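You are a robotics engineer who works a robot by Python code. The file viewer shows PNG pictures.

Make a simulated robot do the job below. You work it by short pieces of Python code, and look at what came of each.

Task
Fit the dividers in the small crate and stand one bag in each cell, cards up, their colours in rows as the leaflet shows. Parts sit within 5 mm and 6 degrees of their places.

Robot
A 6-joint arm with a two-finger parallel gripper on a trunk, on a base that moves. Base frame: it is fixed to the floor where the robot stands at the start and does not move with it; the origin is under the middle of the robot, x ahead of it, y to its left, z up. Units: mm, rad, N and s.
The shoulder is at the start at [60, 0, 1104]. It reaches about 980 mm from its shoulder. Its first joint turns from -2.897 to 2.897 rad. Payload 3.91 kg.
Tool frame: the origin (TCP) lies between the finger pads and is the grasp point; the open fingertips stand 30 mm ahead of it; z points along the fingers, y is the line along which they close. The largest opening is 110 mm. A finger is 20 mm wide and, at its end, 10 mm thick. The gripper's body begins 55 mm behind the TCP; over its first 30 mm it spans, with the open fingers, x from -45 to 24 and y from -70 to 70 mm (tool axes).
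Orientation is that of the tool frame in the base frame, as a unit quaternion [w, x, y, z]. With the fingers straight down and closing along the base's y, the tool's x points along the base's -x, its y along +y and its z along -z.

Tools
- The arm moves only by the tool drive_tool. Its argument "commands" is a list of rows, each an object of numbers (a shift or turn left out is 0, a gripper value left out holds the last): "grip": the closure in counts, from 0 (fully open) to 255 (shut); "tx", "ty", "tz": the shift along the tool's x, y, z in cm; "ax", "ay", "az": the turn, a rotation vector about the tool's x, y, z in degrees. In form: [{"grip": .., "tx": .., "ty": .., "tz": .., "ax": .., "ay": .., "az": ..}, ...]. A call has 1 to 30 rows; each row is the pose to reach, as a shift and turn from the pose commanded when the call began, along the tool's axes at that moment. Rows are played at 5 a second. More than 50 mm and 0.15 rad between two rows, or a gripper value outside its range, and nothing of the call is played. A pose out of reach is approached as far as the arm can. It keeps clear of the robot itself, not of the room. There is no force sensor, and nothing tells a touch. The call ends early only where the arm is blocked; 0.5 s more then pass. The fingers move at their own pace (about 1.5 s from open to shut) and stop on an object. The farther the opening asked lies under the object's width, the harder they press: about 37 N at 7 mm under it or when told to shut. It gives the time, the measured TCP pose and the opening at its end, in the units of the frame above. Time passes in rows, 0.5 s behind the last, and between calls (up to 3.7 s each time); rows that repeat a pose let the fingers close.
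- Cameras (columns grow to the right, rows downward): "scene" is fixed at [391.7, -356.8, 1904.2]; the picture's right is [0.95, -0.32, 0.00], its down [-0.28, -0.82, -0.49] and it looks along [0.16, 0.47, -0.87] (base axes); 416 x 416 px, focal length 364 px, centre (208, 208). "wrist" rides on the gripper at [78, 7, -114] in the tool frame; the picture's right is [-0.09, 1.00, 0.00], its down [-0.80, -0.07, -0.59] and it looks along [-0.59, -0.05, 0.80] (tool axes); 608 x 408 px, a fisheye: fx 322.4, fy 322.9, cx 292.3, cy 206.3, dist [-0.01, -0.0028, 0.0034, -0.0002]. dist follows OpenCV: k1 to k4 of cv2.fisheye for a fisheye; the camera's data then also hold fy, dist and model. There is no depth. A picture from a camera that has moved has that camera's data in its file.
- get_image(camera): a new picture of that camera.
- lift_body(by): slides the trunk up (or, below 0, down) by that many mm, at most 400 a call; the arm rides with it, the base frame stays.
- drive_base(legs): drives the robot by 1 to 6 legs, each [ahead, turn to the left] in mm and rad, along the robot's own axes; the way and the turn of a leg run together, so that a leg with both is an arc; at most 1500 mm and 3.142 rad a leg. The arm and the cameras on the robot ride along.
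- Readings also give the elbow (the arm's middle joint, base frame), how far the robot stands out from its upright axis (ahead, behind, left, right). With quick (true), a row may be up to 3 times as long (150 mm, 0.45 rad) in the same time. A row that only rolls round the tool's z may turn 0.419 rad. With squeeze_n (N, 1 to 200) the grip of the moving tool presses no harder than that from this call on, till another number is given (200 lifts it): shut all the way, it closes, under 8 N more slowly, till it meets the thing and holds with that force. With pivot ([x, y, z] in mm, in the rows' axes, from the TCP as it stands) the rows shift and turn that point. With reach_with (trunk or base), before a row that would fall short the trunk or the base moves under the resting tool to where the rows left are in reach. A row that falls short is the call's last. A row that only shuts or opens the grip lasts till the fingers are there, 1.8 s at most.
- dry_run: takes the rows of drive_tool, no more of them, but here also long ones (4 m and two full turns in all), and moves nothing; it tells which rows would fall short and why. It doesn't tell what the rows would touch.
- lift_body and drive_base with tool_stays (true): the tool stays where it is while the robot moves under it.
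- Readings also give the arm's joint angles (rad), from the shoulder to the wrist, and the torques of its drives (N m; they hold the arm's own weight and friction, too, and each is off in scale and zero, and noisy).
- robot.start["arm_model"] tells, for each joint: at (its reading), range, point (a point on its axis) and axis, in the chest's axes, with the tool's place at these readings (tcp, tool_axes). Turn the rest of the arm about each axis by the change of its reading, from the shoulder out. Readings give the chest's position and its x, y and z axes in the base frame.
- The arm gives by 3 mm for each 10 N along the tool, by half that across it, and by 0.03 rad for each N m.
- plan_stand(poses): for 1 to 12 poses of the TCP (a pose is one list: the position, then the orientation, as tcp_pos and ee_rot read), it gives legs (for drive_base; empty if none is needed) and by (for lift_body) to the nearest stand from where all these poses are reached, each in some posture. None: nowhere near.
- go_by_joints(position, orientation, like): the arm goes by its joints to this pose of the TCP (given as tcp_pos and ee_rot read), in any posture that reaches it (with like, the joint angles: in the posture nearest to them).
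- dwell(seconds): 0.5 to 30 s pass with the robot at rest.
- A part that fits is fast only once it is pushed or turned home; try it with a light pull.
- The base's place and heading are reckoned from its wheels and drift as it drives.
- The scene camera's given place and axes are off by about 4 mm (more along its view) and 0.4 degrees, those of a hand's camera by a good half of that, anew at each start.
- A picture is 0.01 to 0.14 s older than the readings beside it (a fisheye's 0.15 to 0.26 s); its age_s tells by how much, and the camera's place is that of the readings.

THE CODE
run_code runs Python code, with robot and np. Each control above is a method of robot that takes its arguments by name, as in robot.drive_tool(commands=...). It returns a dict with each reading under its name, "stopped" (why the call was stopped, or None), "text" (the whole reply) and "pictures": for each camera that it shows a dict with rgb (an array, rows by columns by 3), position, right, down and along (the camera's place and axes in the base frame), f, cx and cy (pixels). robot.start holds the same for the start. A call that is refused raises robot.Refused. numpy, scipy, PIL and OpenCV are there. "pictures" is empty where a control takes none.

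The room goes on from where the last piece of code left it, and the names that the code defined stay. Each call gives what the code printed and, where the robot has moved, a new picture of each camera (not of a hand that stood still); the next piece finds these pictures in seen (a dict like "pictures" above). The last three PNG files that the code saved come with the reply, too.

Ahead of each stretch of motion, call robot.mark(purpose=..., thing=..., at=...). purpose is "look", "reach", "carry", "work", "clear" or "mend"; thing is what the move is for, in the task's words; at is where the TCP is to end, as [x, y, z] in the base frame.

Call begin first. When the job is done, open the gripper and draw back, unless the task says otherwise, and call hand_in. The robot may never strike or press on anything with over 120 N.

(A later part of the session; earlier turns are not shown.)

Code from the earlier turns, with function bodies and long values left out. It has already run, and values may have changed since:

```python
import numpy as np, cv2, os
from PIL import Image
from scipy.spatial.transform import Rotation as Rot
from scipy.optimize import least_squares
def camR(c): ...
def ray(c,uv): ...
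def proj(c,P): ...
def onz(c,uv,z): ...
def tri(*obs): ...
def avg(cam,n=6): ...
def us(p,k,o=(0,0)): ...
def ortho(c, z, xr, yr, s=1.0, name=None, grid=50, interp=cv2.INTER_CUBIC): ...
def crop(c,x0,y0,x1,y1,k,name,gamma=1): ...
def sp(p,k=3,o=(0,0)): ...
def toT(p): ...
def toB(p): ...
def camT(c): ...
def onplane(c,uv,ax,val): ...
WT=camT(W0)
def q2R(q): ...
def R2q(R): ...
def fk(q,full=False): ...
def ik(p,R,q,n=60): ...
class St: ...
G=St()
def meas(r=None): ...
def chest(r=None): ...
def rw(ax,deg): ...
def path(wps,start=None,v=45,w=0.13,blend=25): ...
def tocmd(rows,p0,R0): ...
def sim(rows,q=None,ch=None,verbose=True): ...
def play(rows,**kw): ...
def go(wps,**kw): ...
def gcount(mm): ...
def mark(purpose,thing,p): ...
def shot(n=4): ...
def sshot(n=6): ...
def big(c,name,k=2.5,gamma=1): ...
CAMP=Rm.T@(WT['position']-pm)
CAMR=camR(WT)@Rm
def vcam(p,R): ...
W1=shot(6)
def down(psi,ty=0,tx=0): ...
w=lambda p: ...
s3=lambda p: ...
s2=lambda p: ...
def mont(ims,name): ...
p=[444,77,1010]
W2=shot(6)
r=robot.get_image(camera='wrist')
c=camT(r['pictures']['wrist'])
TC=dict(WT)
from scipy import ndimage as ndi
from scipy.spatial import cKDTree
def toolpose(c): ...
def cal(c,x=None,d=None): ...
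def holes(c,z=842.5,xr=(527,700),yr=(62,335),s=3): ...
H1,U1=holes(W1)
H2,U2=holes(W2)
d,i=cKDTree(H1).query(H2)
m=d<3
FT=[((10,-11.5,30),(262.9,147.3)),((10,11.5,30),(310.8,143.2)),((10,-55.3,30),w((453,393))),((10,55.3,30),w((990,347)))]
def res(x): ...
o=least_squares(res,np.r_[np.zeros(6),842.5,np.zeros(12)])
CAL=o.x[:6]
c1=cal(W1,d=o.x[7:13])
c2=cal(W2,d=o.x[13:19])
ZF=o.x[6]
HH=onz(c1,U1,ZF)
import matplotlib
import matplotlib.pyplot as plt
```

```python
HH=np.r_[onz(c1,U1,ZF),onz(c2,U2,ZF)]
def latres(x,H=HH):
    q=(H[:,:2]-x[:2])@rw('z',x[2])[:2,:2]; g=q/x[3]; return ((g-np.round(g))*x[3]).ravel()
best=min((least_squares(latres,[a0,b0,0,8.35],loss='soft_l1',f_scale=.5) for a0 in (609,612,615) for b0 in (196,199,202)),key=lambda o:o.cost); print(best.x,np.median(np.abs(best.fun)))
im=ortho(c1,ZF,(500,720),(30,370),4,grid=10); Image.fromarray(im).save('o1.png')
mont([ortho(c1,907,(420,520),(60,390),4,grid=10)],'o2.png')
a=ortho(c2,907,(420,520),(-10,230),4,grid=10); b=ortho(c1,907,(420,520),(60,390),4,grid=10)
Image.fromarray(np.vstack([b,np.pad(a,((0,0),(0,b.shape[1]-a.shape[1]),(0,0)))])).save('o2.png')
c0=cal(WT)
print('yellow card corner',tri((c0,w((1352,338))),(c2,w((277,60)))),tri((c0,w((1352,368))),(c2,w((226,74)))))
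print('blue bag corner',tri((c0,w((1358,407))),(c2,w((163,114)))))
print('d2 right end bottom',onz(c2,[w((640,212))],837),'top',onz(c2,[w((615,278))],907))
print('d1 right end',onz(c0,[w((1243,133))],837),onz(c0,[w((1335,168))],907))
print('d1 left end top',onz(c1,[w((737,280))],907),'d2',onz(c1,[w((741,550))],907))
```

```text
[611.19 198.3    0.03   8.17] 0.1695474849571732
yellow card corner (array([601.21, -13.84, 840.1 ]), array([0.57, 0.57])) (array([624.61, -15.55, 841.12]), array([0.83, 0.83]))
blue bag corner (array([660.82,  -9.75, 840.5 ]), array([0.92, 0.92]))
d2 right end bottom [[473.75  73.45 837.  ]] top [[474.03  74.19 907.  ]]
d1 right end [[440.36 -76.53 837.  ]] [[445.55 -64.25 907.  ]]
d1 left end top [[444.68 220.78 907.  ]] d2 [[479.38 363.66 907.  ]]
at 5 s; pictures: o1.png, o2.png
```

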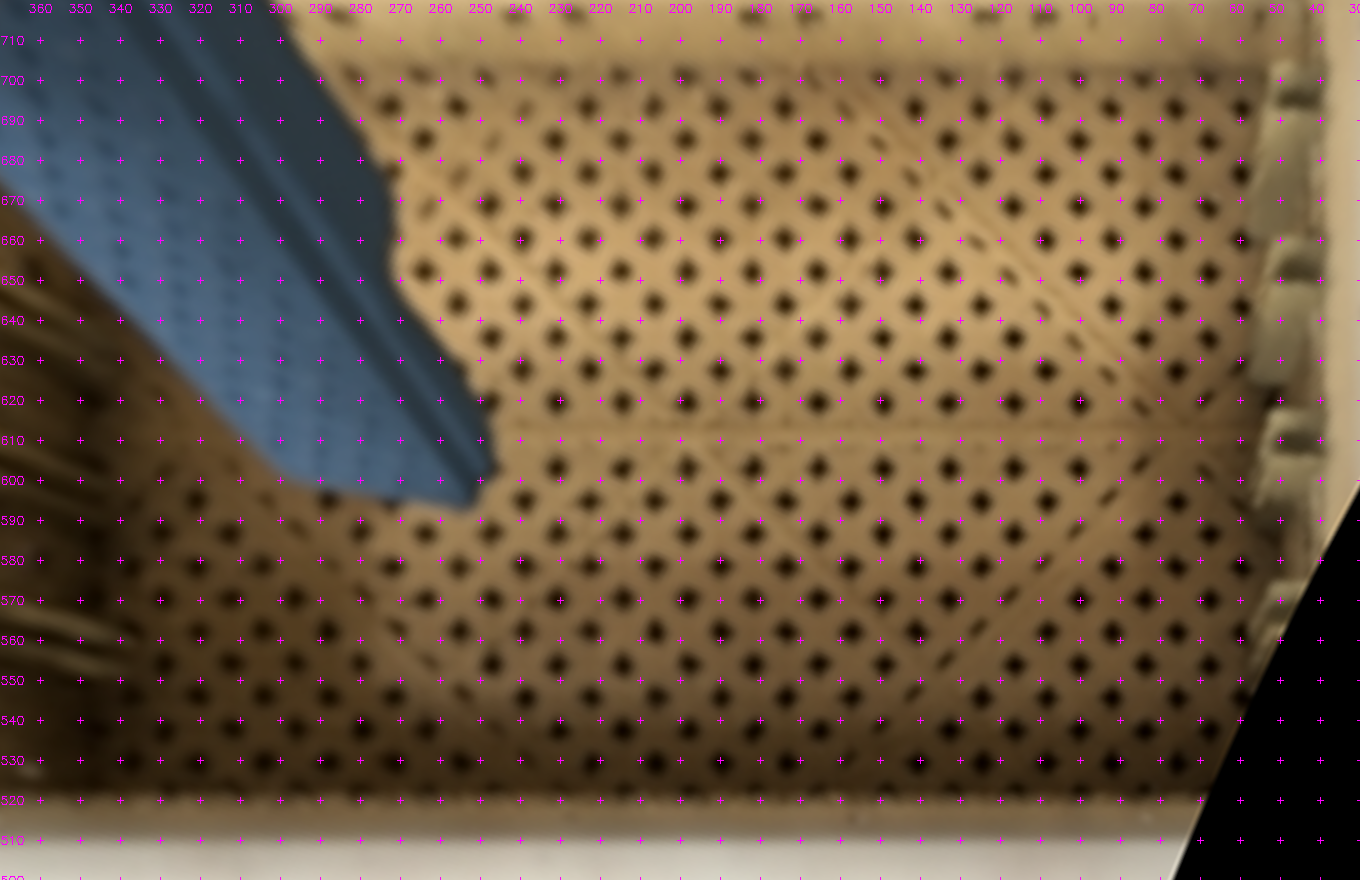

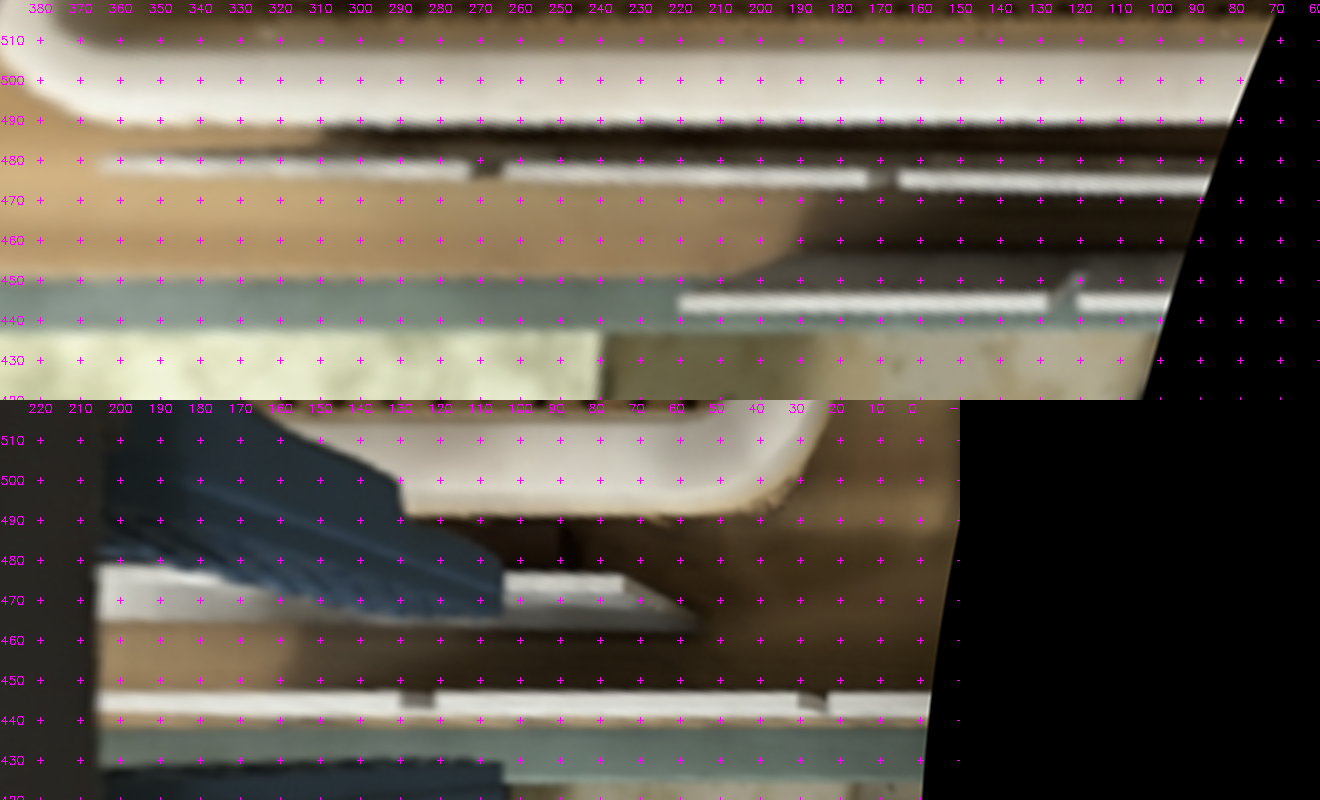

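```python
CA,CB=611.2,198.3; SLOT=CA+np.array([-1.5,-.5,.5,1.5])*36.2
from scipy.spatial.transform import Slerp
def path(wps,start=None,v=45,w=0.13,ease=1.5,sm=0.5):
    """rows on a path through the waypoints, corners rounded, eased at both ends"""
    p0,R0,g0=start or (G.p,G.R,G.grip)
    P=[np.array(p0,float)];Q=[R0];Gs=[g0];T=[0]
    for wp in wps:
        p=np.array(wp.get('p',P[-1]),float);R=wp.get('R',Q[-1]);g=wp.get('g',Gs[-1])
        ang=Rot.from_matrix(R@Q[-1].T).magnitude()
        dt=max(np.linalg.norm(p-P[-1])/wp.get('v',v),ang/wp.get('w',w),wp.get('n',0),0.2)
        P.append(p);Q.append(R);Gs.append(g);T.append(T[-1]+dt)
    sl=Slerp(T,Rot.from_matrix(np.array(Q))); P=np.array(P); E=T[-1]
    n=int(np.ceil(E+2*sm-1e-6)); rows=[]
    for k in range(1,n+1):
        t=-sm+(E+2*sm)*k/n
        ts=np.clip(t+np.linspace(-sm,sm,9),0,E)
        rows.append((np.array([np.interp(ts,T,P[:,i]).mean() for i in range(3)]),sl(ts).mean().as_matrix(),np.interp(ts,T,Gs).mean()))
    return rows
def grip(mm,n=1,**kw):
    g=gcount(mm); return play([(G.p,G.R,g)]*n,**kw)
PICS=[]
def look(n=4,sync=True):
    c=shot(n); p,R=toolpose(c); print('rest',p,'vs cmd',p-G.p,np.degrees(Rot.from_matrix(R@G.R.T).as_rotvec()))
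    if sync: G.p,G.R=p,R
    PICS.append(c); return cal(c)
look(1)
p=[444.8,75,915]
mark('reach','long divider 1',p)
go([dict(p=[444.8,75,960],R=down(270),g=gcount(16),v=30),dict(p=p,v=20)])
c=look(3,False)
grip(0,squeeze_n=40)
c3=look(3,False); mont([c['rgb'],c3['rgb']],'m.png')
```

```text
rest [ 443.36   77.6  1012.59] vs cmd [-0.64  0.6   2.59] [ 0.14  0.05 -0.12]
t 6.8 tcp [443.41  75.78 912.7 ] err [-1.39  0.78 -2.3 ] [ 0.16 -0.03 -0.04] open 16.3 stop None
rest [443.63  74.39 913.31] vs cmd [-1.17 -0.61 -1.69] [ 0.08 -0.05 -0.05]
t 7.5 tcp [443.71  75.98 912.4 ] err [-1.09  0.98 -2.6 ] [-0.29  0.22 -0.04] open 3.0 stop None
rest [445.24  75.31 912.99] vs cmd [ 0.44  0.31 -2.01] [-0.27  0.36 -0.1 ]
at 8 s; pictures: scene, wrist, m.png
```

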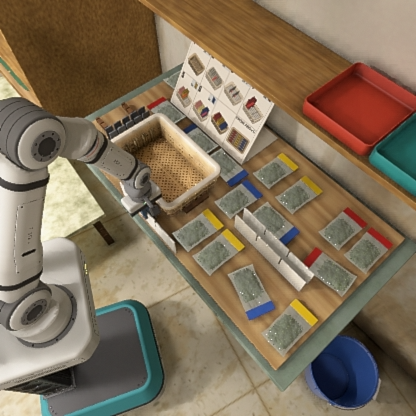

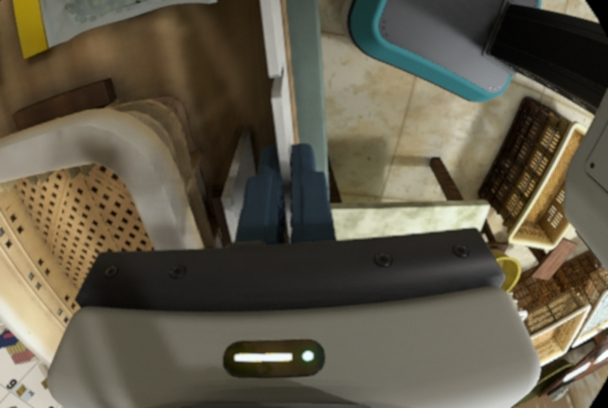

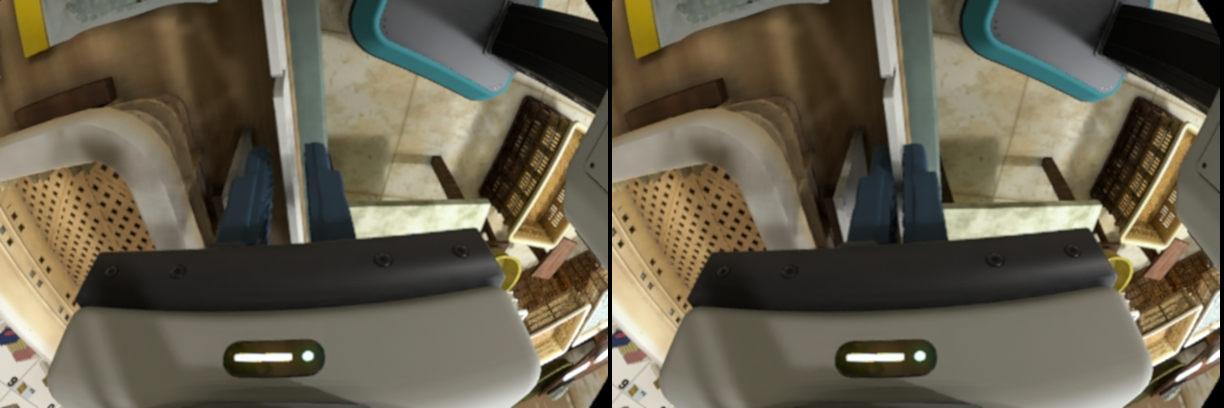

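```python
G.p=G.p+np.array([0.64,-0.6,-2.59]); G.R=Rot.from_rotvec(np.radians([-0.14,-0.05,0.12])).as_matrix()@G.R
def look(n=4):
    c=shot(n); p,R=toolpose(c); print('rest',p,'vs cmd',p-G.p,np.degrees(Rot.from_matrix(R@G.R.T).as_rotvec()))
    PICS.append(c); return cal(c)
LAT=8.17
def crate_fit(c,yr=(62,335),xr=(527,700),guess=(0,0)):
    H,U=holes(c,ZF,(xr[0]+guess[0],xr[1]+guess[0]),(yr[0]+guess[1],yr[1]+guess[1]))
    def f(x):
        q=(onz(c,U,x[3])[:,:2]-x[:2])@rw('z',x[2])[:2,:2]/LAT
        s=np.c_[q[:,0]+q[:,1],q[:,0]-q[:,1]]/2+PAR
        return ((s-np.round(s))*LAT*1.414).ravel()
    o=least_squares(f,[CA+guess[0],CB+guess[1],0,ZF],loss='soft_l1',f_scale=.4)
    print('crate fit',o.x,'n',len(H),'res',np.median(np.abs(o.fun)).round(2)); return o.x
q=(HH[:,:2]-[CA,CB])/LAT; PAR=0.5*np.round(np.mean((np.round(q[:,0])+np.round(q[:,1]))%2)); print(PAR)
crate_fit(c1);crate_fit(c2);crate_fit(c3)
p=[SLOT[3],CB,992]
mark('carry','long divider 1',p)
go([dict(p=[445,75,1030],R=down(270),v=35),dict(p=[SLOT[3],CB,1035]),dict(p=p,v=25)])
c=look(); crate_fit(c); big(c,'w.png'); S=sshot(); crop(S,85,85,235,235,7,'c3.png',0.8)
```

```text
0.5
crate fit [611.22 198.31   0.02 840.72] n 240 res 0.14
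crate fit [611.11 198.25   0.04 840.92] n 190 res 0.16
crate fit [610.79 200.47  -0.04 840.72] n 74 res 0.13
t 10.3 tcp [663.56 199.53 990.3 ] err [-1.94  1.23 -1.7 ] [-0.1  -0.06 -0.1 ] open 3.0 stop None
rest [664.82 197.42 991.66] vs cmd [-0.68 -0.88 -0.34] [ 0.06  0.16 -0.07]
crate fit [609.35 197.92   0.04 835.17] n 192 res 0.07
at 10 s; pictures: scene, wrist, w.png, c3.png
```

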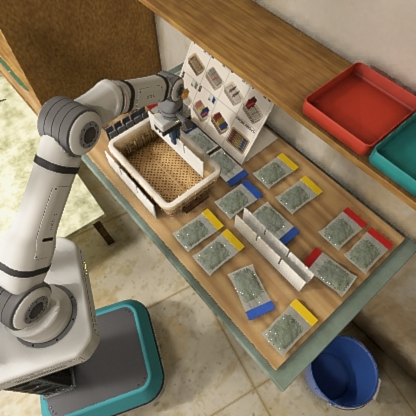

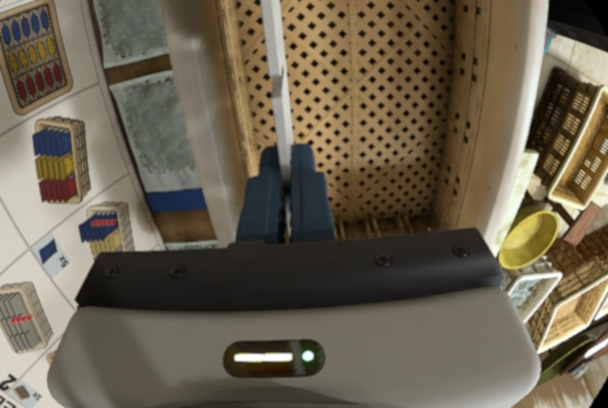

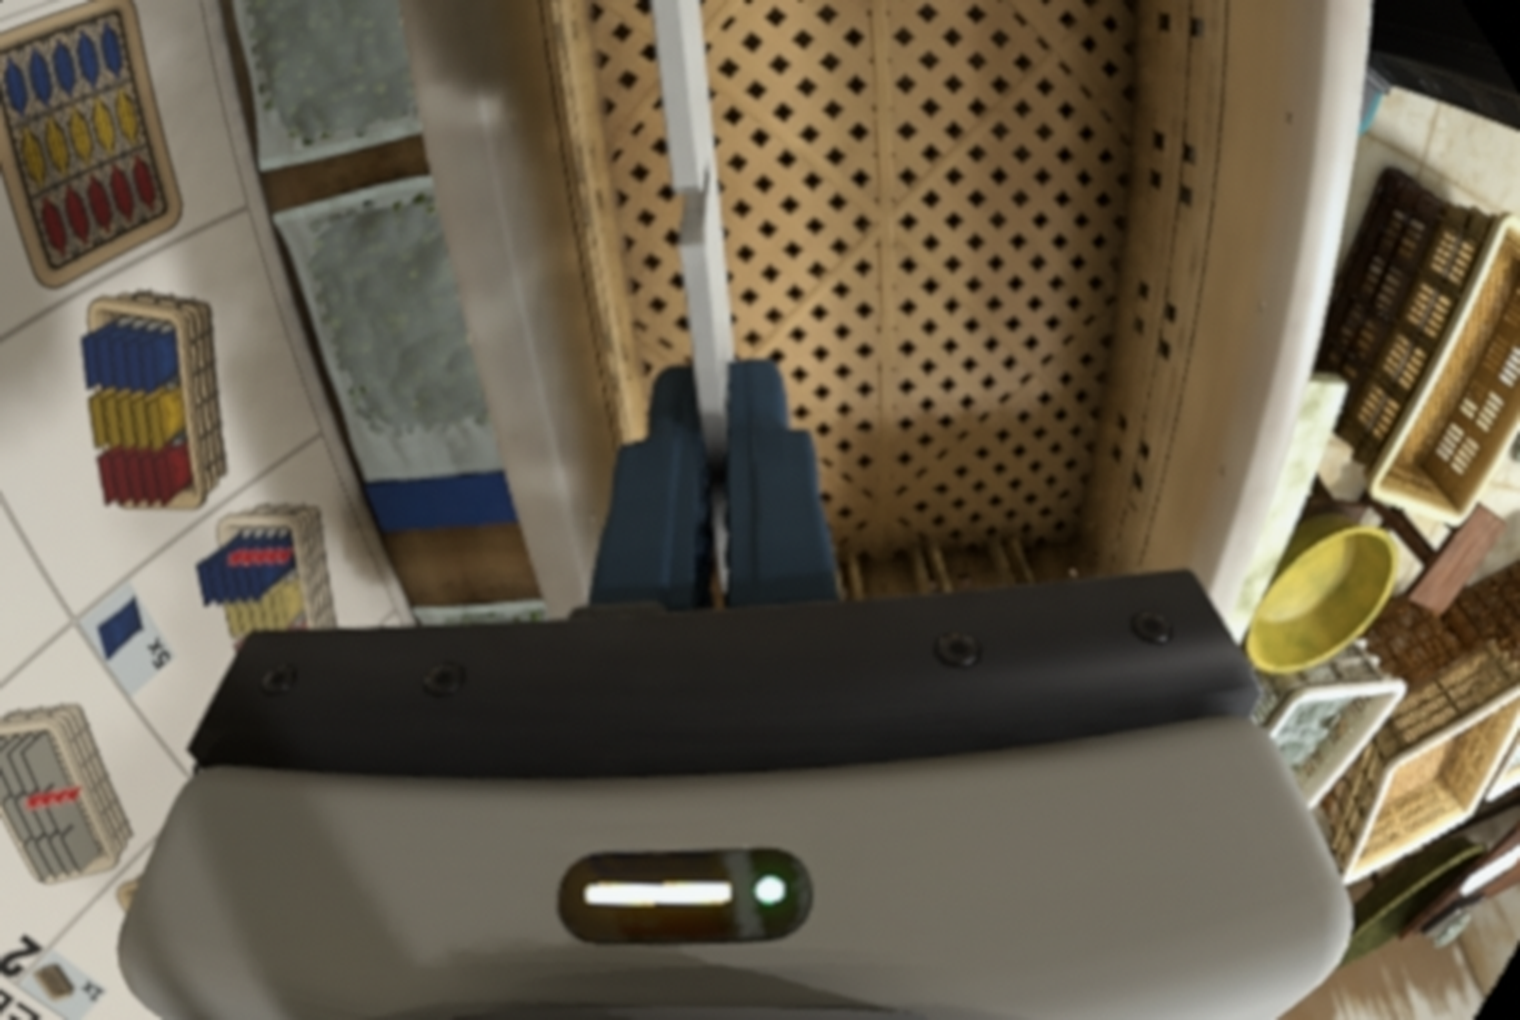

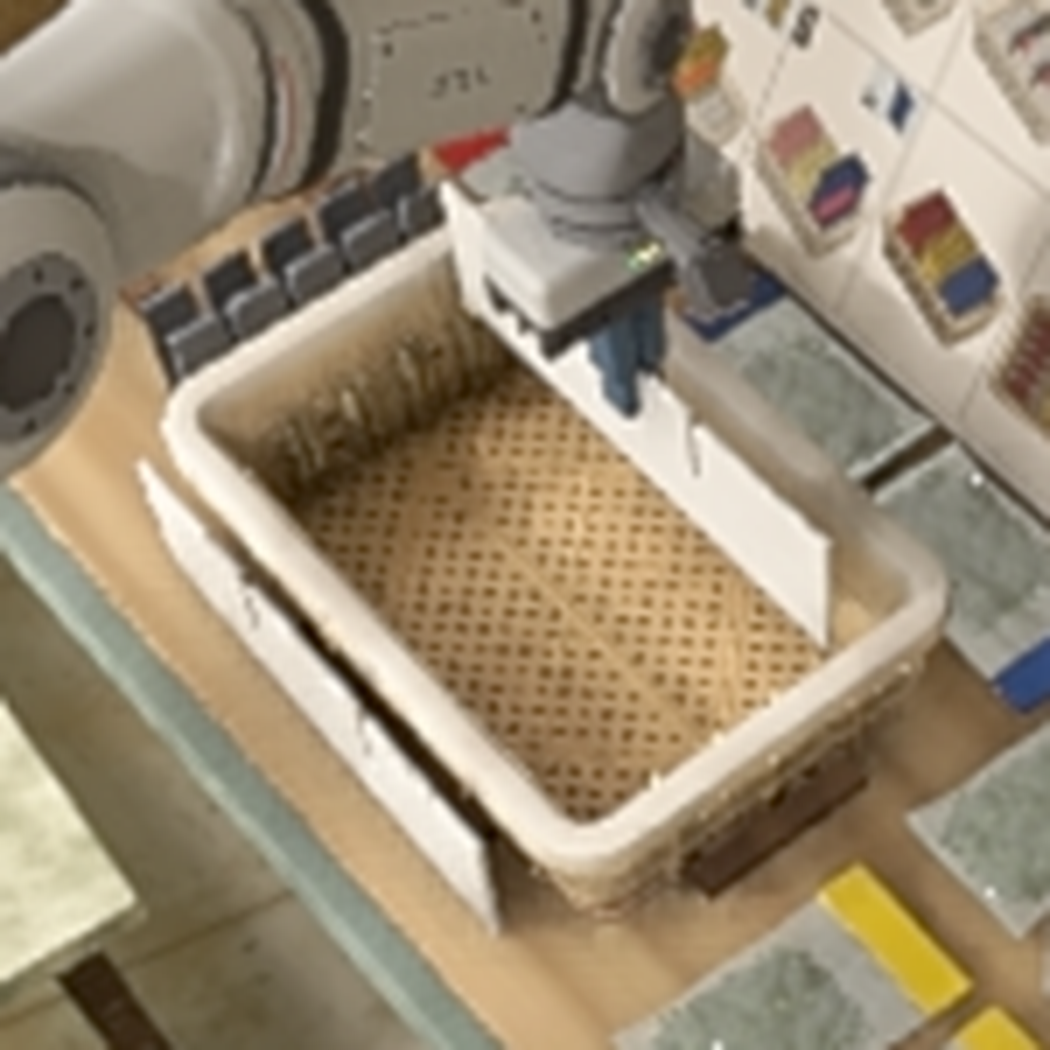

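```python
VIEWS=[]
def addview(raw):
    c=cal(raw); x=crate_fit(c); H,U=holes(c,ZF)
    q=(onz(c,U,x[3])[:,:2]-x[:2])@rw('z',x[2])[:2,:2]/LAT; g=np.round(q)
    ok=(np.abs(q-g).max(1)<0.1)&((g.sum(1)%2)==1)
    VIEWS.append((raw,g[ok],U[ok])); print(ok.sum(),g[ok].min(0),g[ok].max(0))
for raw in [W1,W2,PICS[-3],PICS[-1]]: addview(raw)
def BA(sp=.7,sr=.1):
    def res(x):
        r=[]
        for k,(raw,g,U) in enumerate(VIEWS):
            d=x[12+6*k:18+6*k]; c=cal(raw,x[:6],d)
            P=np.c_[(g*x[10:12])@rw('z',x[8])[:2,:2].T+x[6:8],np.full(len(g),x[9])]
            r+=[((proj(c,P)-U)/0.4).ravel(),d[:3]/sp,d[3:]/sr]
        t=cal(TC,x[:6]); r+=[(proj(t,p)-np.array(u))/np.array([.5,1.5]) for p,u in FT]
        r+=[x[:3]/[2,2,3],x[3:6]/.22]
        return np.concatenate(r)
    o=least_squares(res,np.r_[CAL,CA,CB,0,ZF,LAT,LAT,np.zeros(6*len(VIEWS))],loss='soft_l1',f_scale=2)
    print(o.x[:12],np.sqrt(np.mean(o.fun**2)));print(np.sqrt(np.diag(np.linalg.inv(o.jac.T@o.jac)))[:12]);print(o.x[12:].reshape(-1,6))
    return o.x
xx=BA()
print(G.r['text'])
```

```text
crate fit [610.65 198.61  -0.08 841.03] n 240 res 0.15
227 [ -9. -16.] [10. 16.]
crate fit [611.55 197.91   0.16 840.4 ] n 190 res 0.16
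185 [ -8. -16.] [10.  8.]
crate fit [609.11 199.45   0.07 840.81] n 77 res 0.14
70 [ -4. -14.] [10.  1.]
crate fit [609.35 197.92   0.04 835.17] n 192 res 0.07
176 [-9. -9.] [10. 16.]
[  0.79  -0.6   -0.12   0.16   0.32   0.27 609.13 197.09  -0.01 839.32   8.14   8.12] 0.3516879413887607
[0.33 0.43 0.56 0.08 0.12 0.14 0.63 0.86 0.17 1.22 0.03 0.03]
[[ 0.92  0.84 -1.84 -0.15  0.04  0.04]
 [-1.03  0.31 -0.15  0.1   0.1  -0.06]
 [-0.06 -1.29  0.05 -0.04 -0.01 -0.03]
 [ 0.12 -0.07  2.49  0.07 -0.06  0.07]]
time: 10.3
tcp_pos: [540.8, 433.2, 990.3]
ee_rot: [0.0, 0.828, -0.56, 0.001]
opening: 3.0
joint angles: [-0.733, 0.792, 0.0, 1.326, 0.0, 1.021, -1.222]
joint torques: [-0.27, -27.47, -1.58, -6.51, -0.17, -0.01, 0.02]
elbow: [293.1, 205.9, 1360.4]
joints allow a turn about the tool's z of: [4.189, -1.745]
trunk travel left (down, up): [-529.0, 81.0]
robot x, y, heading: [1.6, 1.4, 0.001]
stands out: [602.0, 260.0, 490.0, 263.0]
chest position: [0.1, -0.1, 1103.8]
chest axes: [[1.0, 0.0, -0.0001], [0.0, 1.0, 0.0], [0.0001, 0.0, 1.0]]
at 10 s; pictures: none, as the robot has not moved
```

```python
CAL=xx[:6]; CA,CB=609.1,197.1; ZF=839.3; LAT=8.13; SLOT=CA+np.array([-1.5,-.5,.5,1.5])*36.1
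c=cal(PICS[-1]); x=crate_fit(c)
c1=cal(W1,d=xx[12:18]); c2=cal(W2,d=xx[18:24]); c3=cal(PICS[-3],d=xx[24:30])
for a,b in [((1050,55),(1095,280)),((1135,22),(1190,260)),((785,195),(775,360)),((868,165),(850,340)),((545,330),(490,430)),((612,298),(555,410)),((328,475),(250,495)),((385,450),(315,480))]:
    print(tri((c1,us(a,8)),(c2,us(b,9,(15,75)))))
print('slot d1',tri((c1,w((671,63))),(c2,us((700,395),9,(215,125)))))
print('left rib feet',onz(c,[w(p) for p in [(850,555),(915,548),(938,546),(997,543),(1015,541)]],x[3]))
crop(c,240,0,330,180,7,'c1.png')
a=ortho(c,985,(650,680),(110,200),10,grid=5);
b=ortho(c,x[3],(510,710),(300,380),5,grid=10)
mont([a,b],'o1.png')
```

```text
crate fit [608.78 196.97  -0.09 836.55] n 193 res 0.09
(array([559.79,  57.33, 900.53]), array([0.14, 0.14]))
(array([549.51,  57.74, 900.71]), array([0.49, 0.49]))
(array([595.99,  57.71, 900.19]), array([0.25, 0.25]))
(array([585.97,  58.46, 900.24]), array([1.07, 1.07]))
(array([631.03,  56.85, 901.91]), array([0.16, 0.16]))
(array([621.91,  57.31, 901.34]), array([0.85, 0.85]))
(array([667.91,  56.62, 900.87]), array([0.6, 0.6]))
(array([660.33,  57.94, 898.1 ]), array([0.68, 0.68]))
slot d1 (array([444.53, 123.56, 908.52]), array([0.93, 0.93]))
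left rib feet [[623.09 342.29 836.55]
 [594.27 341.36 836.55]
 [583.89 341.32 836.55]
 [556.46 342.51 836.55]
 [547.92 342.28 836.55]]
at 10 s; pictures: c1.png, o1.png
```

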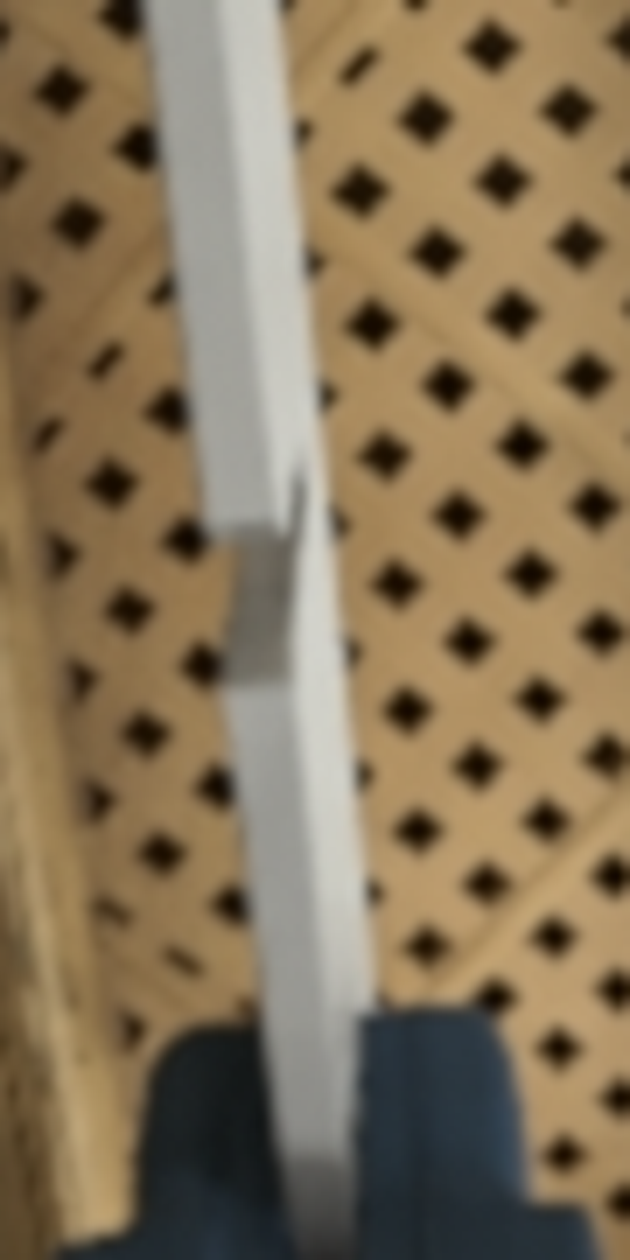

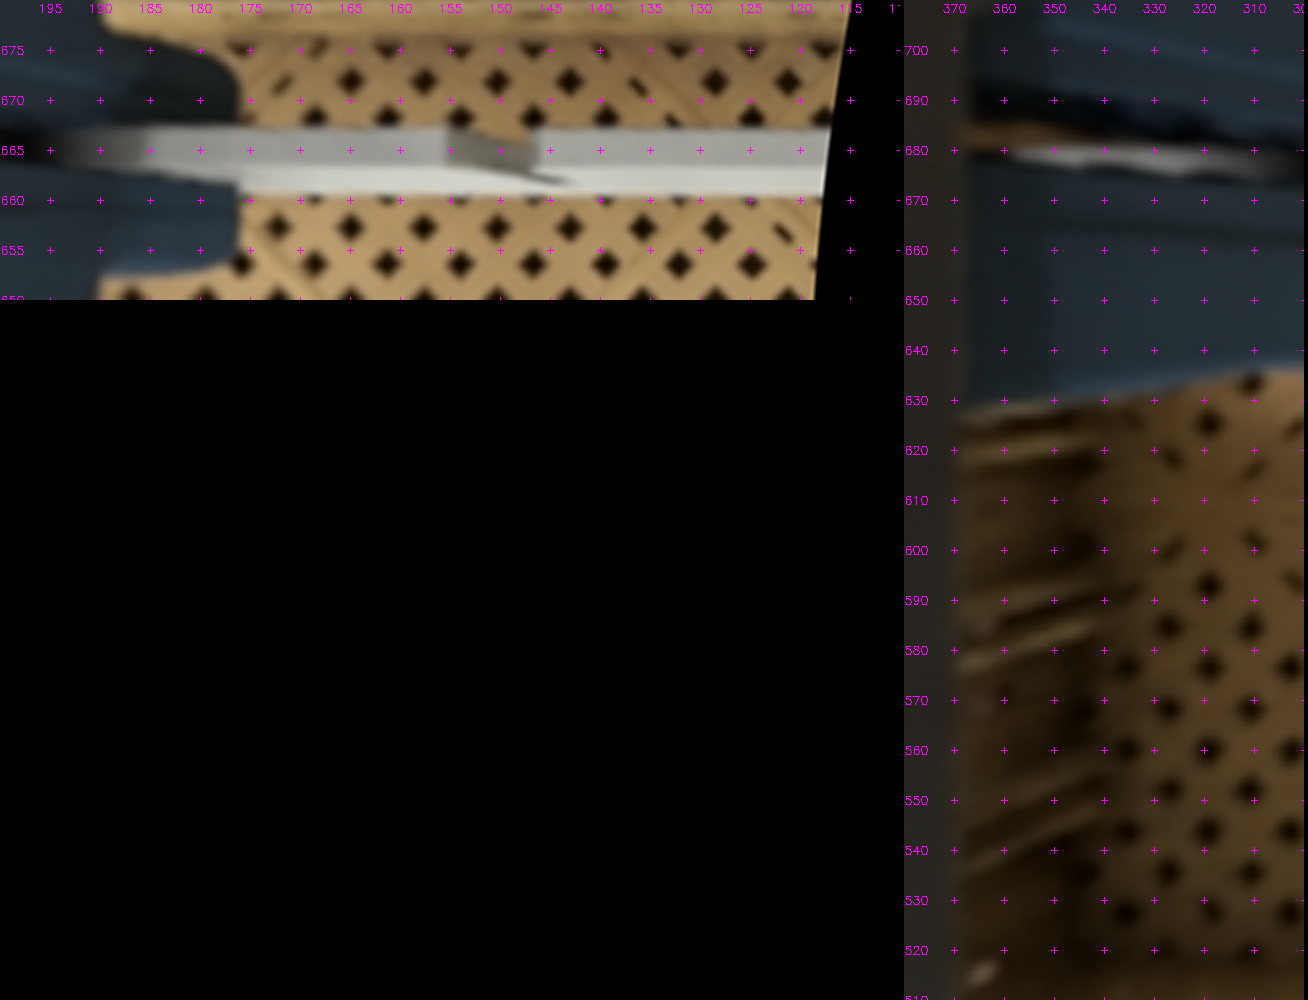

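```python
p=G.p+[-2,-3.2,0]
mark('carry','long divider 1',[p[0],p[1],917])
go([dict(p=[p[0],p[1],988],v=6),dict(p=[p[0],p[1],962],v=10)])
c=look(); crate_fit(c); print(G.r['joint torques']); 
mont([PICS[-2]['rgb'][:250,200:400],c['rgb'][:250,200:400]],'m.png')
```

```text
t 11.6 tcp [662.57 195.73 961.9 ] err [-0.93  0.63 -0.1 ] [-0.1  -0.06 -0.1 ] open 3.0 stop None
rest [662.42 196.59 963.2 ] vs cmd [-1.08  1.49  1.2 ] [ 0.01  0.1  -0.01]
crate fit [607.92 199.34  -0.03 838.5 ] n 190 res 0.09
[-0.17, -27.59, -2.06, -6.25, -0.19, 0.0, -0.03]
at 12 s; pictures: scene, wrist, m.png
```

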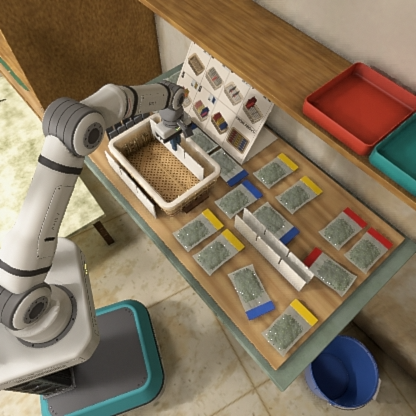

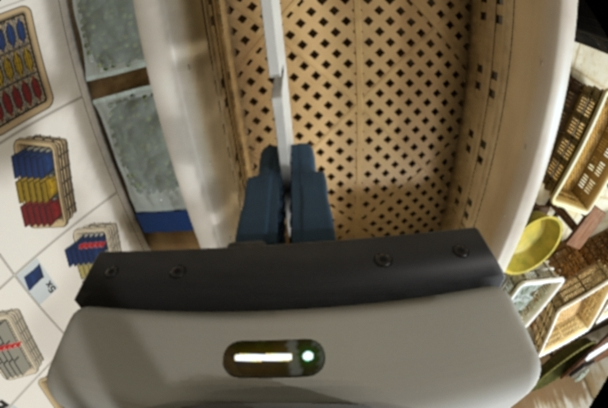

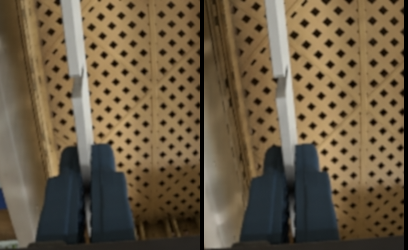

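```python
p=np.r_[G.p[:2],916]
go([dict(p=[p[0],p[1],925],v=20),dict(p=p,v=6)])
c=look(); crate_fit(c); print(G.r['joint torques']); 
mont([PICS[-2]['rgb'][:250,200:400],c['rgb'][:250,200:400]],'m.png')
```

```text
t 12.9 tcp [661.1  195.57 924.4 ] err [-2.4   0.47  8.4 ] [-0.13 -0.22 -0.1 ] open 3.0 stop None
rest [662.1  195.43 924.08] vs cmd [-1.4   0.33  8.08] [-0.01  0.05 -0.04]
crate fit [608.48 198.67  -0.09 841.39] n 151 res 0.08
[-0.04, -16.24, -1.72, -2.65, -0.31, -0.33, 0.09]
at 13 s; pictures: scene, wrist, m.png
```

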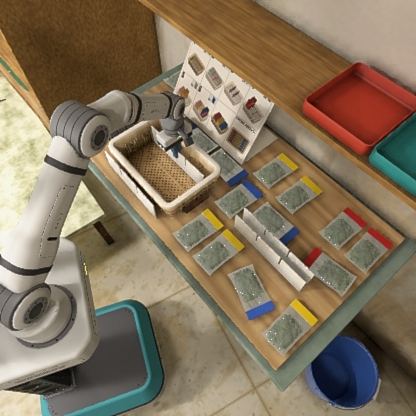

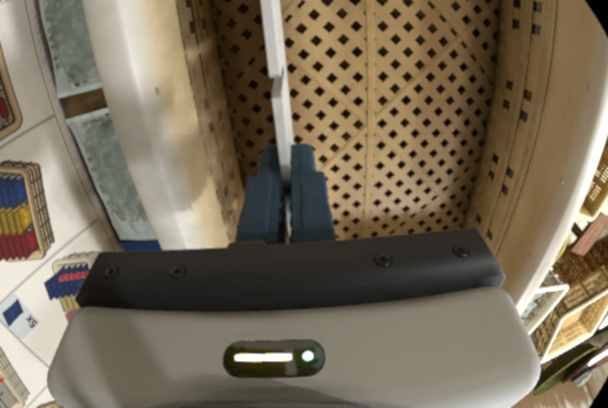

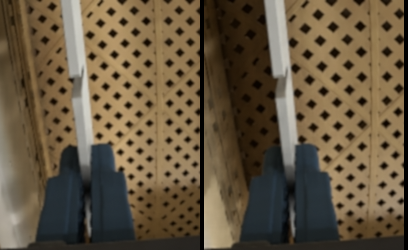

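```python
crop(c3,205,115,275,215,8,'c1.png',0.7); crop(c2,230,70,280,150,10,'c2.png',0.7)
S2=sshot(8); crop(S2,140,115,225,200,10,'c3.png')
a=onplane(S,[s3((828,538)),s3((826,648)),s3((443,185))],0,663); print(a)
```

```text
[[663.    51.75 993.34]
 [663.    54.92 903.99]
 [663.   343.43 983.77]]
at 13 s; pictures: c1.png, c2.png, c3.png
```

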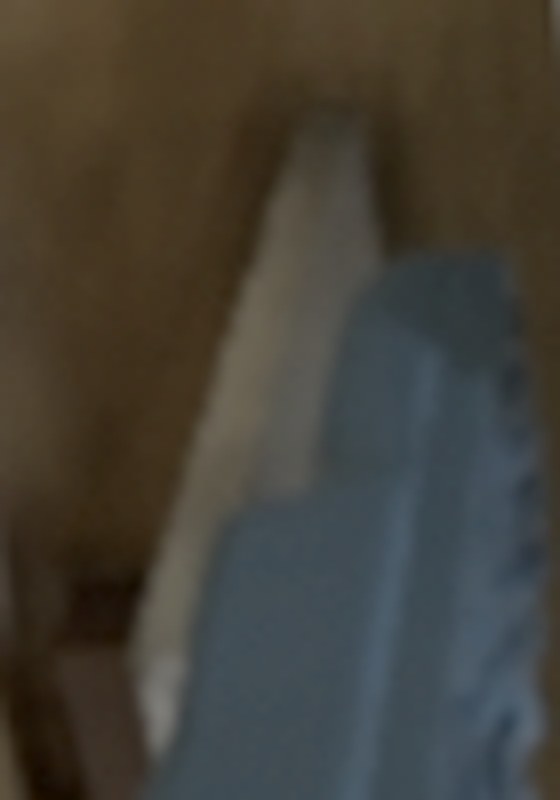

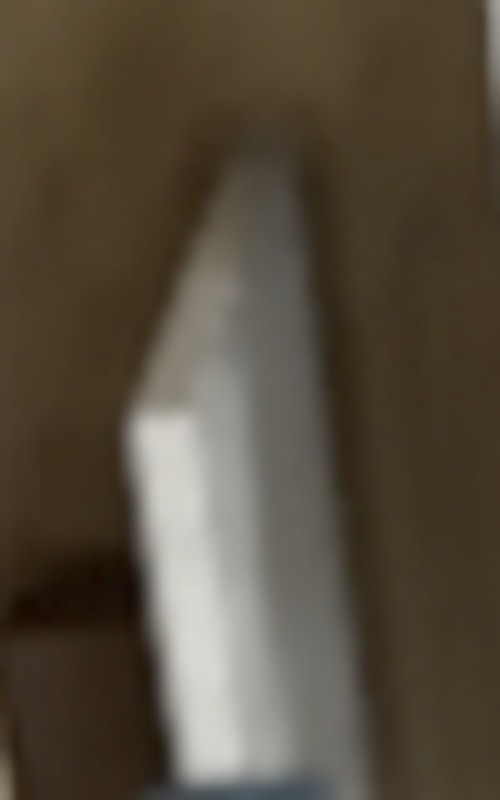

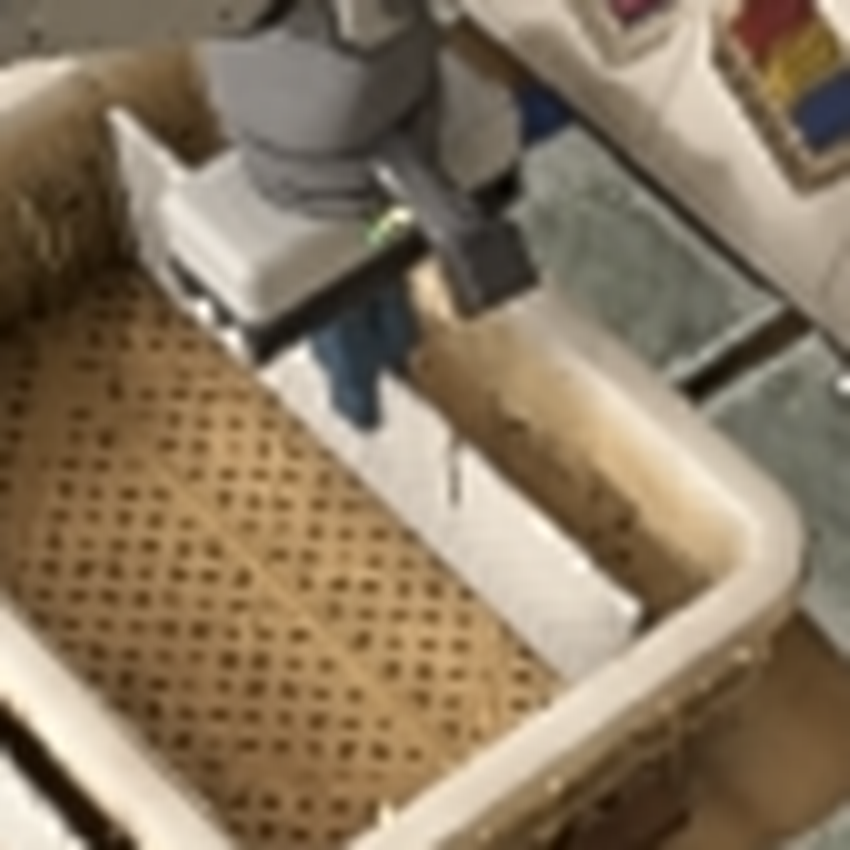

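```python
print(tri((c2,us((268,133),10,(230,70))),(c3,us((330,110),8,(205,115)))))
print(tri((c2,us((128,410),10,(230,70))),(c3,us((135,655),8,(205,115)))))
print('block',tri((c2,w((398,118))),(c3,(112,78))))
def prof(c,z,b0,b1,a0=580,a1=700):
    im=ortho(c,z,(a0,a1),(b0,b1),2,grid=0).astype(float).mean(1); return np.arange(a1,a0,-.5),im
aa,im=prof(S2,839,110,200)
for a_,v in zip(aa[::4],im[::4]): print(a_,v.round(),end=' | ')
```

```text
(array([471.87,  72.52, 831.68]), array([0.11, 0.11]))
(array([474.07,  72.33, 910.  ]), array([0.38, 0.38]))
block (array([559.44,  21.67, 829.06]), array([0.06, 0.06]))
700.0 [113.  95.  74.] | 698.0 [163. 147. 128.] | 696.0 [211. 197. 180.] | 694.0 [232. 220. 204.] | 692.0 [234. 223. 207.] | 690.0 [230. 219. 203.] | 688.0 [226. 215. 199.] | 686.0 [225. 214. 198.] | 684.0 [224. 213. 197.] | 682.0 [224. 213. 197.] | 680.0 [222. 211. 195.] | 678.0 [222. 211. 195.] | 676.0 [222. 211. 195.] | 674.0 [221. 210. 194.] | 672.0 [219. 208. 192.] | 670.0 [216. 205. 190.] | 668.0 [214. 202. 187.] | 666.0 [213. 202. 187.] | 664.0 [214. 202. 186.] | 662.0 [212. 197. 180.] | 660.0 [191. 173. 152.] | 658.0 [159. 137. 111.] | 656.0 [146. 120.  88.] | 654.0 [154. 125.  88.] | 652.0 [163. 132.  92.] | 650.0 [161. 129.  87.] | 648.0 [160. 127.  84.] | 646.0 [169. 135.  91.] | 644.0 [175. 141.  97.] | 642.0 [171. 136.  92.] | 640.0 [167. 133.  88.] | 638.0 [174. 140.  94.] | 636.0 [181. 146. 101.] | 634.0 [176. 141.  95.] | 632.0 [170. 136.  90.] | 630.0 [175. 140.  94.] | 628.0 [179. 145.  99.] | 626.0 [173. 138.  93.] | 624.0 [164. 130.  85.] | 622.0 [166. 133.  88.] | 620.0 [169. 136.  91.] | 618.0 [160. 127.  82.] | 616.0 [151. 118.  74.] | 614.0 [155. 121.  77.] | 612.0 [165. 131.  85.] | 610.0 [172. 137.  90.] | 608.0 [182. 147.  99.] | 606.0 [189.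 154. 105.] | 604.0 [182. 147.  99.] | 602.0 [168. 133.  86.] | 600.0 [158. 123.  77.] | 598.0 [161. 127.  82.] | 596.0 [169. 135.  90.] | 594.0 [166. 133.  89.] | 592.0 [156. 122.  79.] | 590.0 [154. 120.  78.] | 588.0 [158. 125.  83.] | 586.0 [155. 121.  80.] | 584.0 [143. 110.  69.] | 582.0 [139. 106.  67.] |
at 13 s; pictures: none, as the robot has not moved
```

```python
ZT=830
cc=cal(PICS[-1]); t=cal(TC)
print('finger',onplane(t,[us(p,9,(215,125)) for p in [(866,168),(1040,170),(1095,400),(1185,415),(878,430),(1275,800)]],0,10))
def sidecut(c,b0,b1,aplane,z0=880,z1=960):
    zs=np.arange(z0,z1,.5); bs=np.arange(b0,b1,1.); Z,B=np.meshgrid(zs,bs,indexing='ij')
    uv=proj(c,np.stack([np.full_like(Z,aplane),B,Z],-1)).astype(np.float32)
    return zs,cv2.remap(c['rgb'],uv[...,0],uv[...,1],cv2.INTER_CUBIC).astype(float).mean(1)
for c_ in (cal(PICS[-1]),cal(PICS[-3])):
    zs,v=sidecut(c_,140,170,497,905,960); print(c_['position'],[(z,int(x)) for z,x in zip(zs[::4].tolist(),v[::4,0])])
for b in (110,150,220,300):
    aa,im=prof(c1,910,b-8,b+8,466,496); print(b,[(a_,int(v[0])) for a_,v in zip(aa[::2].tolist(),im[::2])])
big(cc,'w.png')
```

```text
finger [[ 10.    11.98  30.02]
 [ 10.    21.35  28.21]
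 [ 10.    21.25   3.01]
 [ 10.    25.22   1.07]
 [ 10.    10.98   1.69]
 [ 10.    24.53 -27.95]]
[ 654.02  117.27 1038.24] [(905.0, 111), (907.0, 111), (909.0, 111), (911.0, 112), (913.0, 113), (915.0, 115), (917.0, 115), (919.0, 116), (921.0, 120), (923.0, 127), (925.0, 157), (927.0, 194), (929.0, 178), (931.0, 140), (933.0, 97), (935.0, 45), (937.0, 7), (939.0, 0), (941.0, 0), (943.0, 0), (945.0, 0), (947.0, 0), (949.0, 0), (951.0, 0), (953.0, 0), (955.0, 0), (957.0, 0), (959.0, 0)]
[ 656.92  119.12 1105.74] [(905.0, 119), (907.0, 119), (909.0, 120), (911.0, 123), (913.0, 125), (915.0, 136), (917.0, 163), (919.0, 184), (921.0, 194), (923.0, 203), (925.0, 214), (927.0, 223), (929.0, 227), (931.0, 226), (933.0, 194), (935.0, 128), (937.0, 123), (939.0, 111), (941.0, 90), (943.0, 68), (945.0, 50), (947.0, 39), (949.0, 38), (951.0, 41), (953.0, 47), (955.0, 47), (957.0, 48), (959.0, 54)]
110 [(496.0, 202), (495.0, 205), (494.0, 208), (493.0, 211), (492.0, 216), (491.0, 221), (490.0, 216), (489.0, 177), (488.0, 108), (487.0, 47), (486.0, 28), (485.0, 30), (484.0, 30), (483.0, 27), (482.0, 23), (481.0, 26), (480.0, 43), (479.0, 60), (478.0, 67), (477.0, 71), (476.0, 105), (475.0, 158), (474.0, 191), (473.0, 200), (472.0, 180), (471.0, 118), (470.0, 53), (469.0, 32), (468.0, 33), (467.0, 29)]
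150 [(496.0, 214), (495.0, 216), (494.0, 218), (493.0, 220), (492.0, 225), (491.0, 230), (490.0, 222), (489.0, 183), (488.0, 115), (487.0, 50), (486.0, 24), (485.0, 26), (484.0, 25), (483.0, 23), (482.0, 26), (481.0, 39), (480.0, 56), (479.0, 64), (478.0, 68), (477.0, 98), (476.0, 150), (475.0, 189), (474.0, 199), (473.0, 181), (472.0, 130), (471.0, 72), (470.0, 46), (469.0, 45), (468.0, 44), (467.0, 39)]
220 [(496.0, 218), (495.0, 220), (494.0, 222), (493.0, 225), (492.0, 229), (491.0, 231), (490.0, 221), (489.0, 182), (488.0, 119), (487.0, 58), (486.0, 27), (485.0, 23), (484.0, 26), (483.0, 32), (482.0, 44), (481.0, 55), (480.0, 60), (479.0, 78), (478.0, 122), (477.0, 169), (476.0, 194), (475.0, 198), (474.0, 185), (473.0, 164), (472.0, 151), (471.0, 151), (470.0, 153), (469.0, 154), (468.0, 154), (467.0, 154)]
300 [(496.0, 219), (495.0, 224), (494.0, 227), (493.0, 229), (492.0, 230), (491.0, 230), (490.0, 221), (489.0, 191), (488.0, 141), (487.0, 94), (486.0, 73), (485.0, 73), (484.0, 77), (483.0, 79), (482.0, 80), (481.0, 87), (480.0, 111), (479.0, 145), (478.0, 173), (477.0, 186), (476.0, 187), (475.0, 182), (474.0, 178), (473.0, 179), (472.0, 181), (471.0, 184), (470.0, 185), (469.0, 185), (468.0, 183), (467.0, 183)]
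at 13 s; pictures: w.png
```

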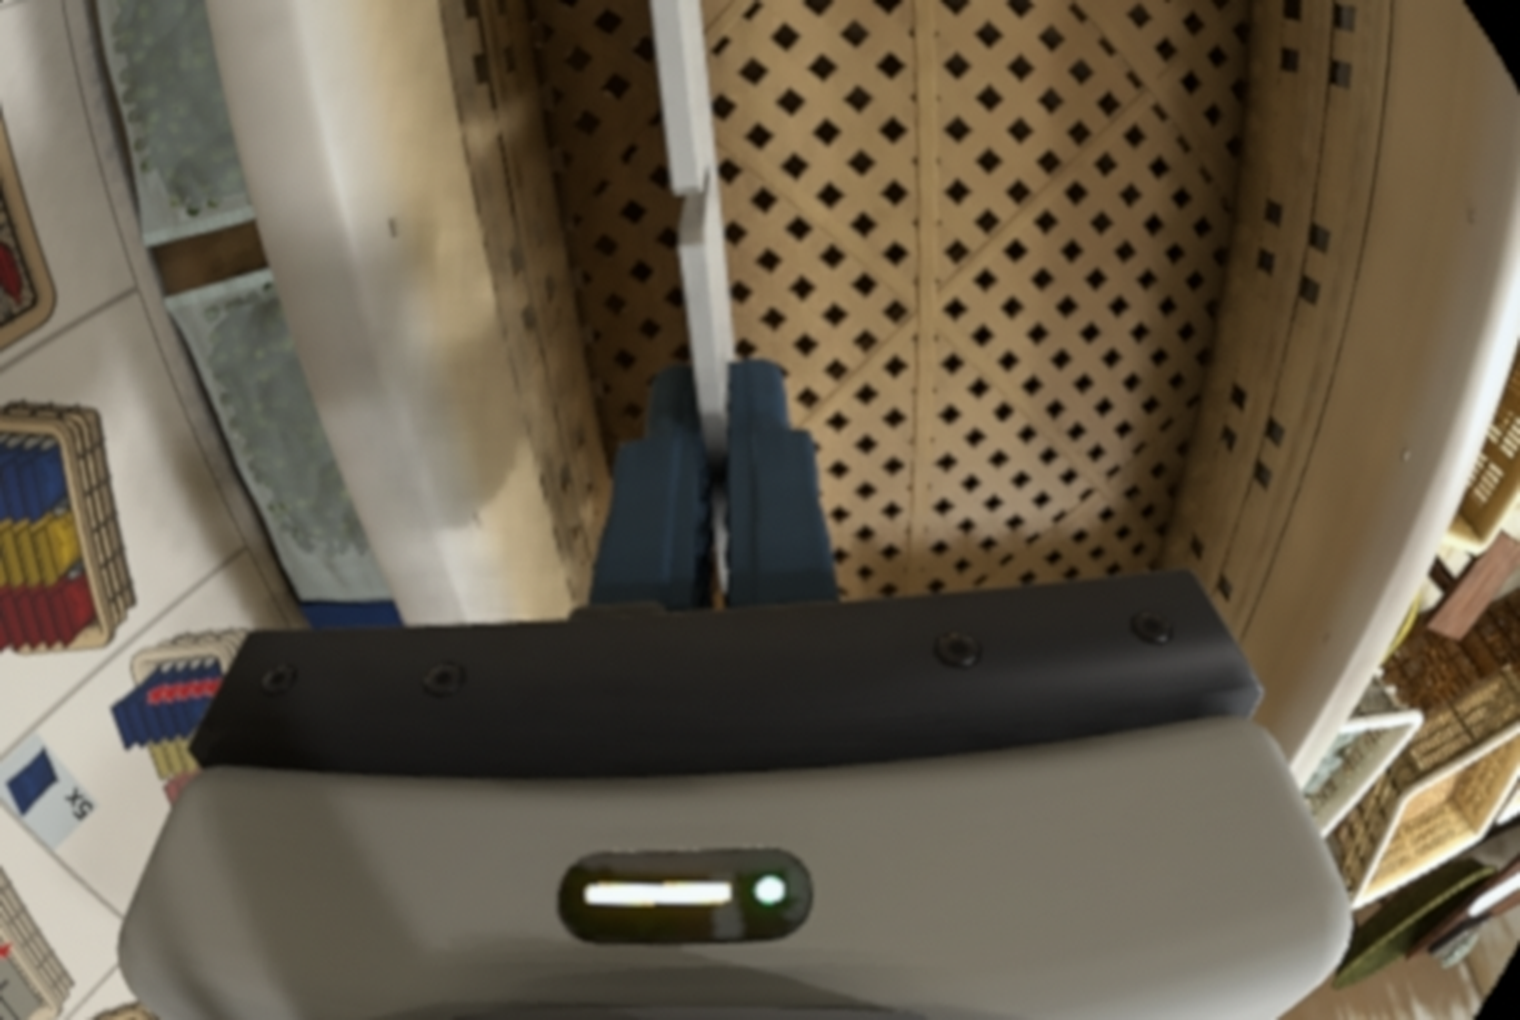

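```python
def slotb(c,ztop,a,b0,b1):
    im=ortho(c,ztop,(a-1.2,a+1.2),(b0,b1),10,grid=0).astype(float).mean((0,2)); bs=np.arange(b1,b0,-.1)[:len(im)]
    th=(np.percentile(im,80)+im.min())/2+5; k=np.nonzero(im<th)[0]; return bs[k[0]],bs[k[-1]]
x=crate_fit(cc); e=slotb(cc,x[3]+80,toolpose(PICS[-1])[0][0]+.3,135,165); print('slot edges',e,'rel',np.mean(e)-x[1])
mark('clear','long divider 1',[G.p[0],G.p[1],985])
play([(G.p+[0,0,6],G.R,255),(G.p+[0,0,7],G.R,gcount(16)),(G.p+[0,0,7],G.R,gcount(16))])
R2=rw('y',-3)@down(268.95); print(R2)
g2=np.array([469.9,150,927]); h2=g2-R2[:,2]*38
mark('reach','long divider 2',h2)
go([dict(p=[G.p[0],G.p[1],985],v=30),dict(p=[475,150,990],R=R2,g=gcount(13)),dict(p=h2,v=20)])
c=look(); crate_fit(c); big(c,'w.png')
```

```text
crate fit [608.48 198.67  -0.09 841.39] n 151 res 0.08
slot edges (np.float64(152.00000000000074), np.float64(143.9000000000012)) rel -50.71617962774852
t 13.7 tcp [661.1  195.57 924.  ] err [-2.4   0.47  1.  ] [-0.13 -0.22 -0.1 ] open 16.1 stop None
[[-0.02 -1.    0.05]
 [-1.    0.02  0.  ]
 [-0.   -0.05 -1.  ]]
t 15.9 tcp [465.03 151.06 964.8 ] err [-2.88  1.06 -0.15] [0.05 0.01 0.12] open 14.2 stop None
rest [466.44 150.59 964.73] vs cmd [-1.47  0.59 -0.22] [0.26 0.13 0.01]
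crate fit [608.78 198.82  -0.14 837.17] n 188 res 0.12
at 16 s; pictures: scene, wrist, w.png
```

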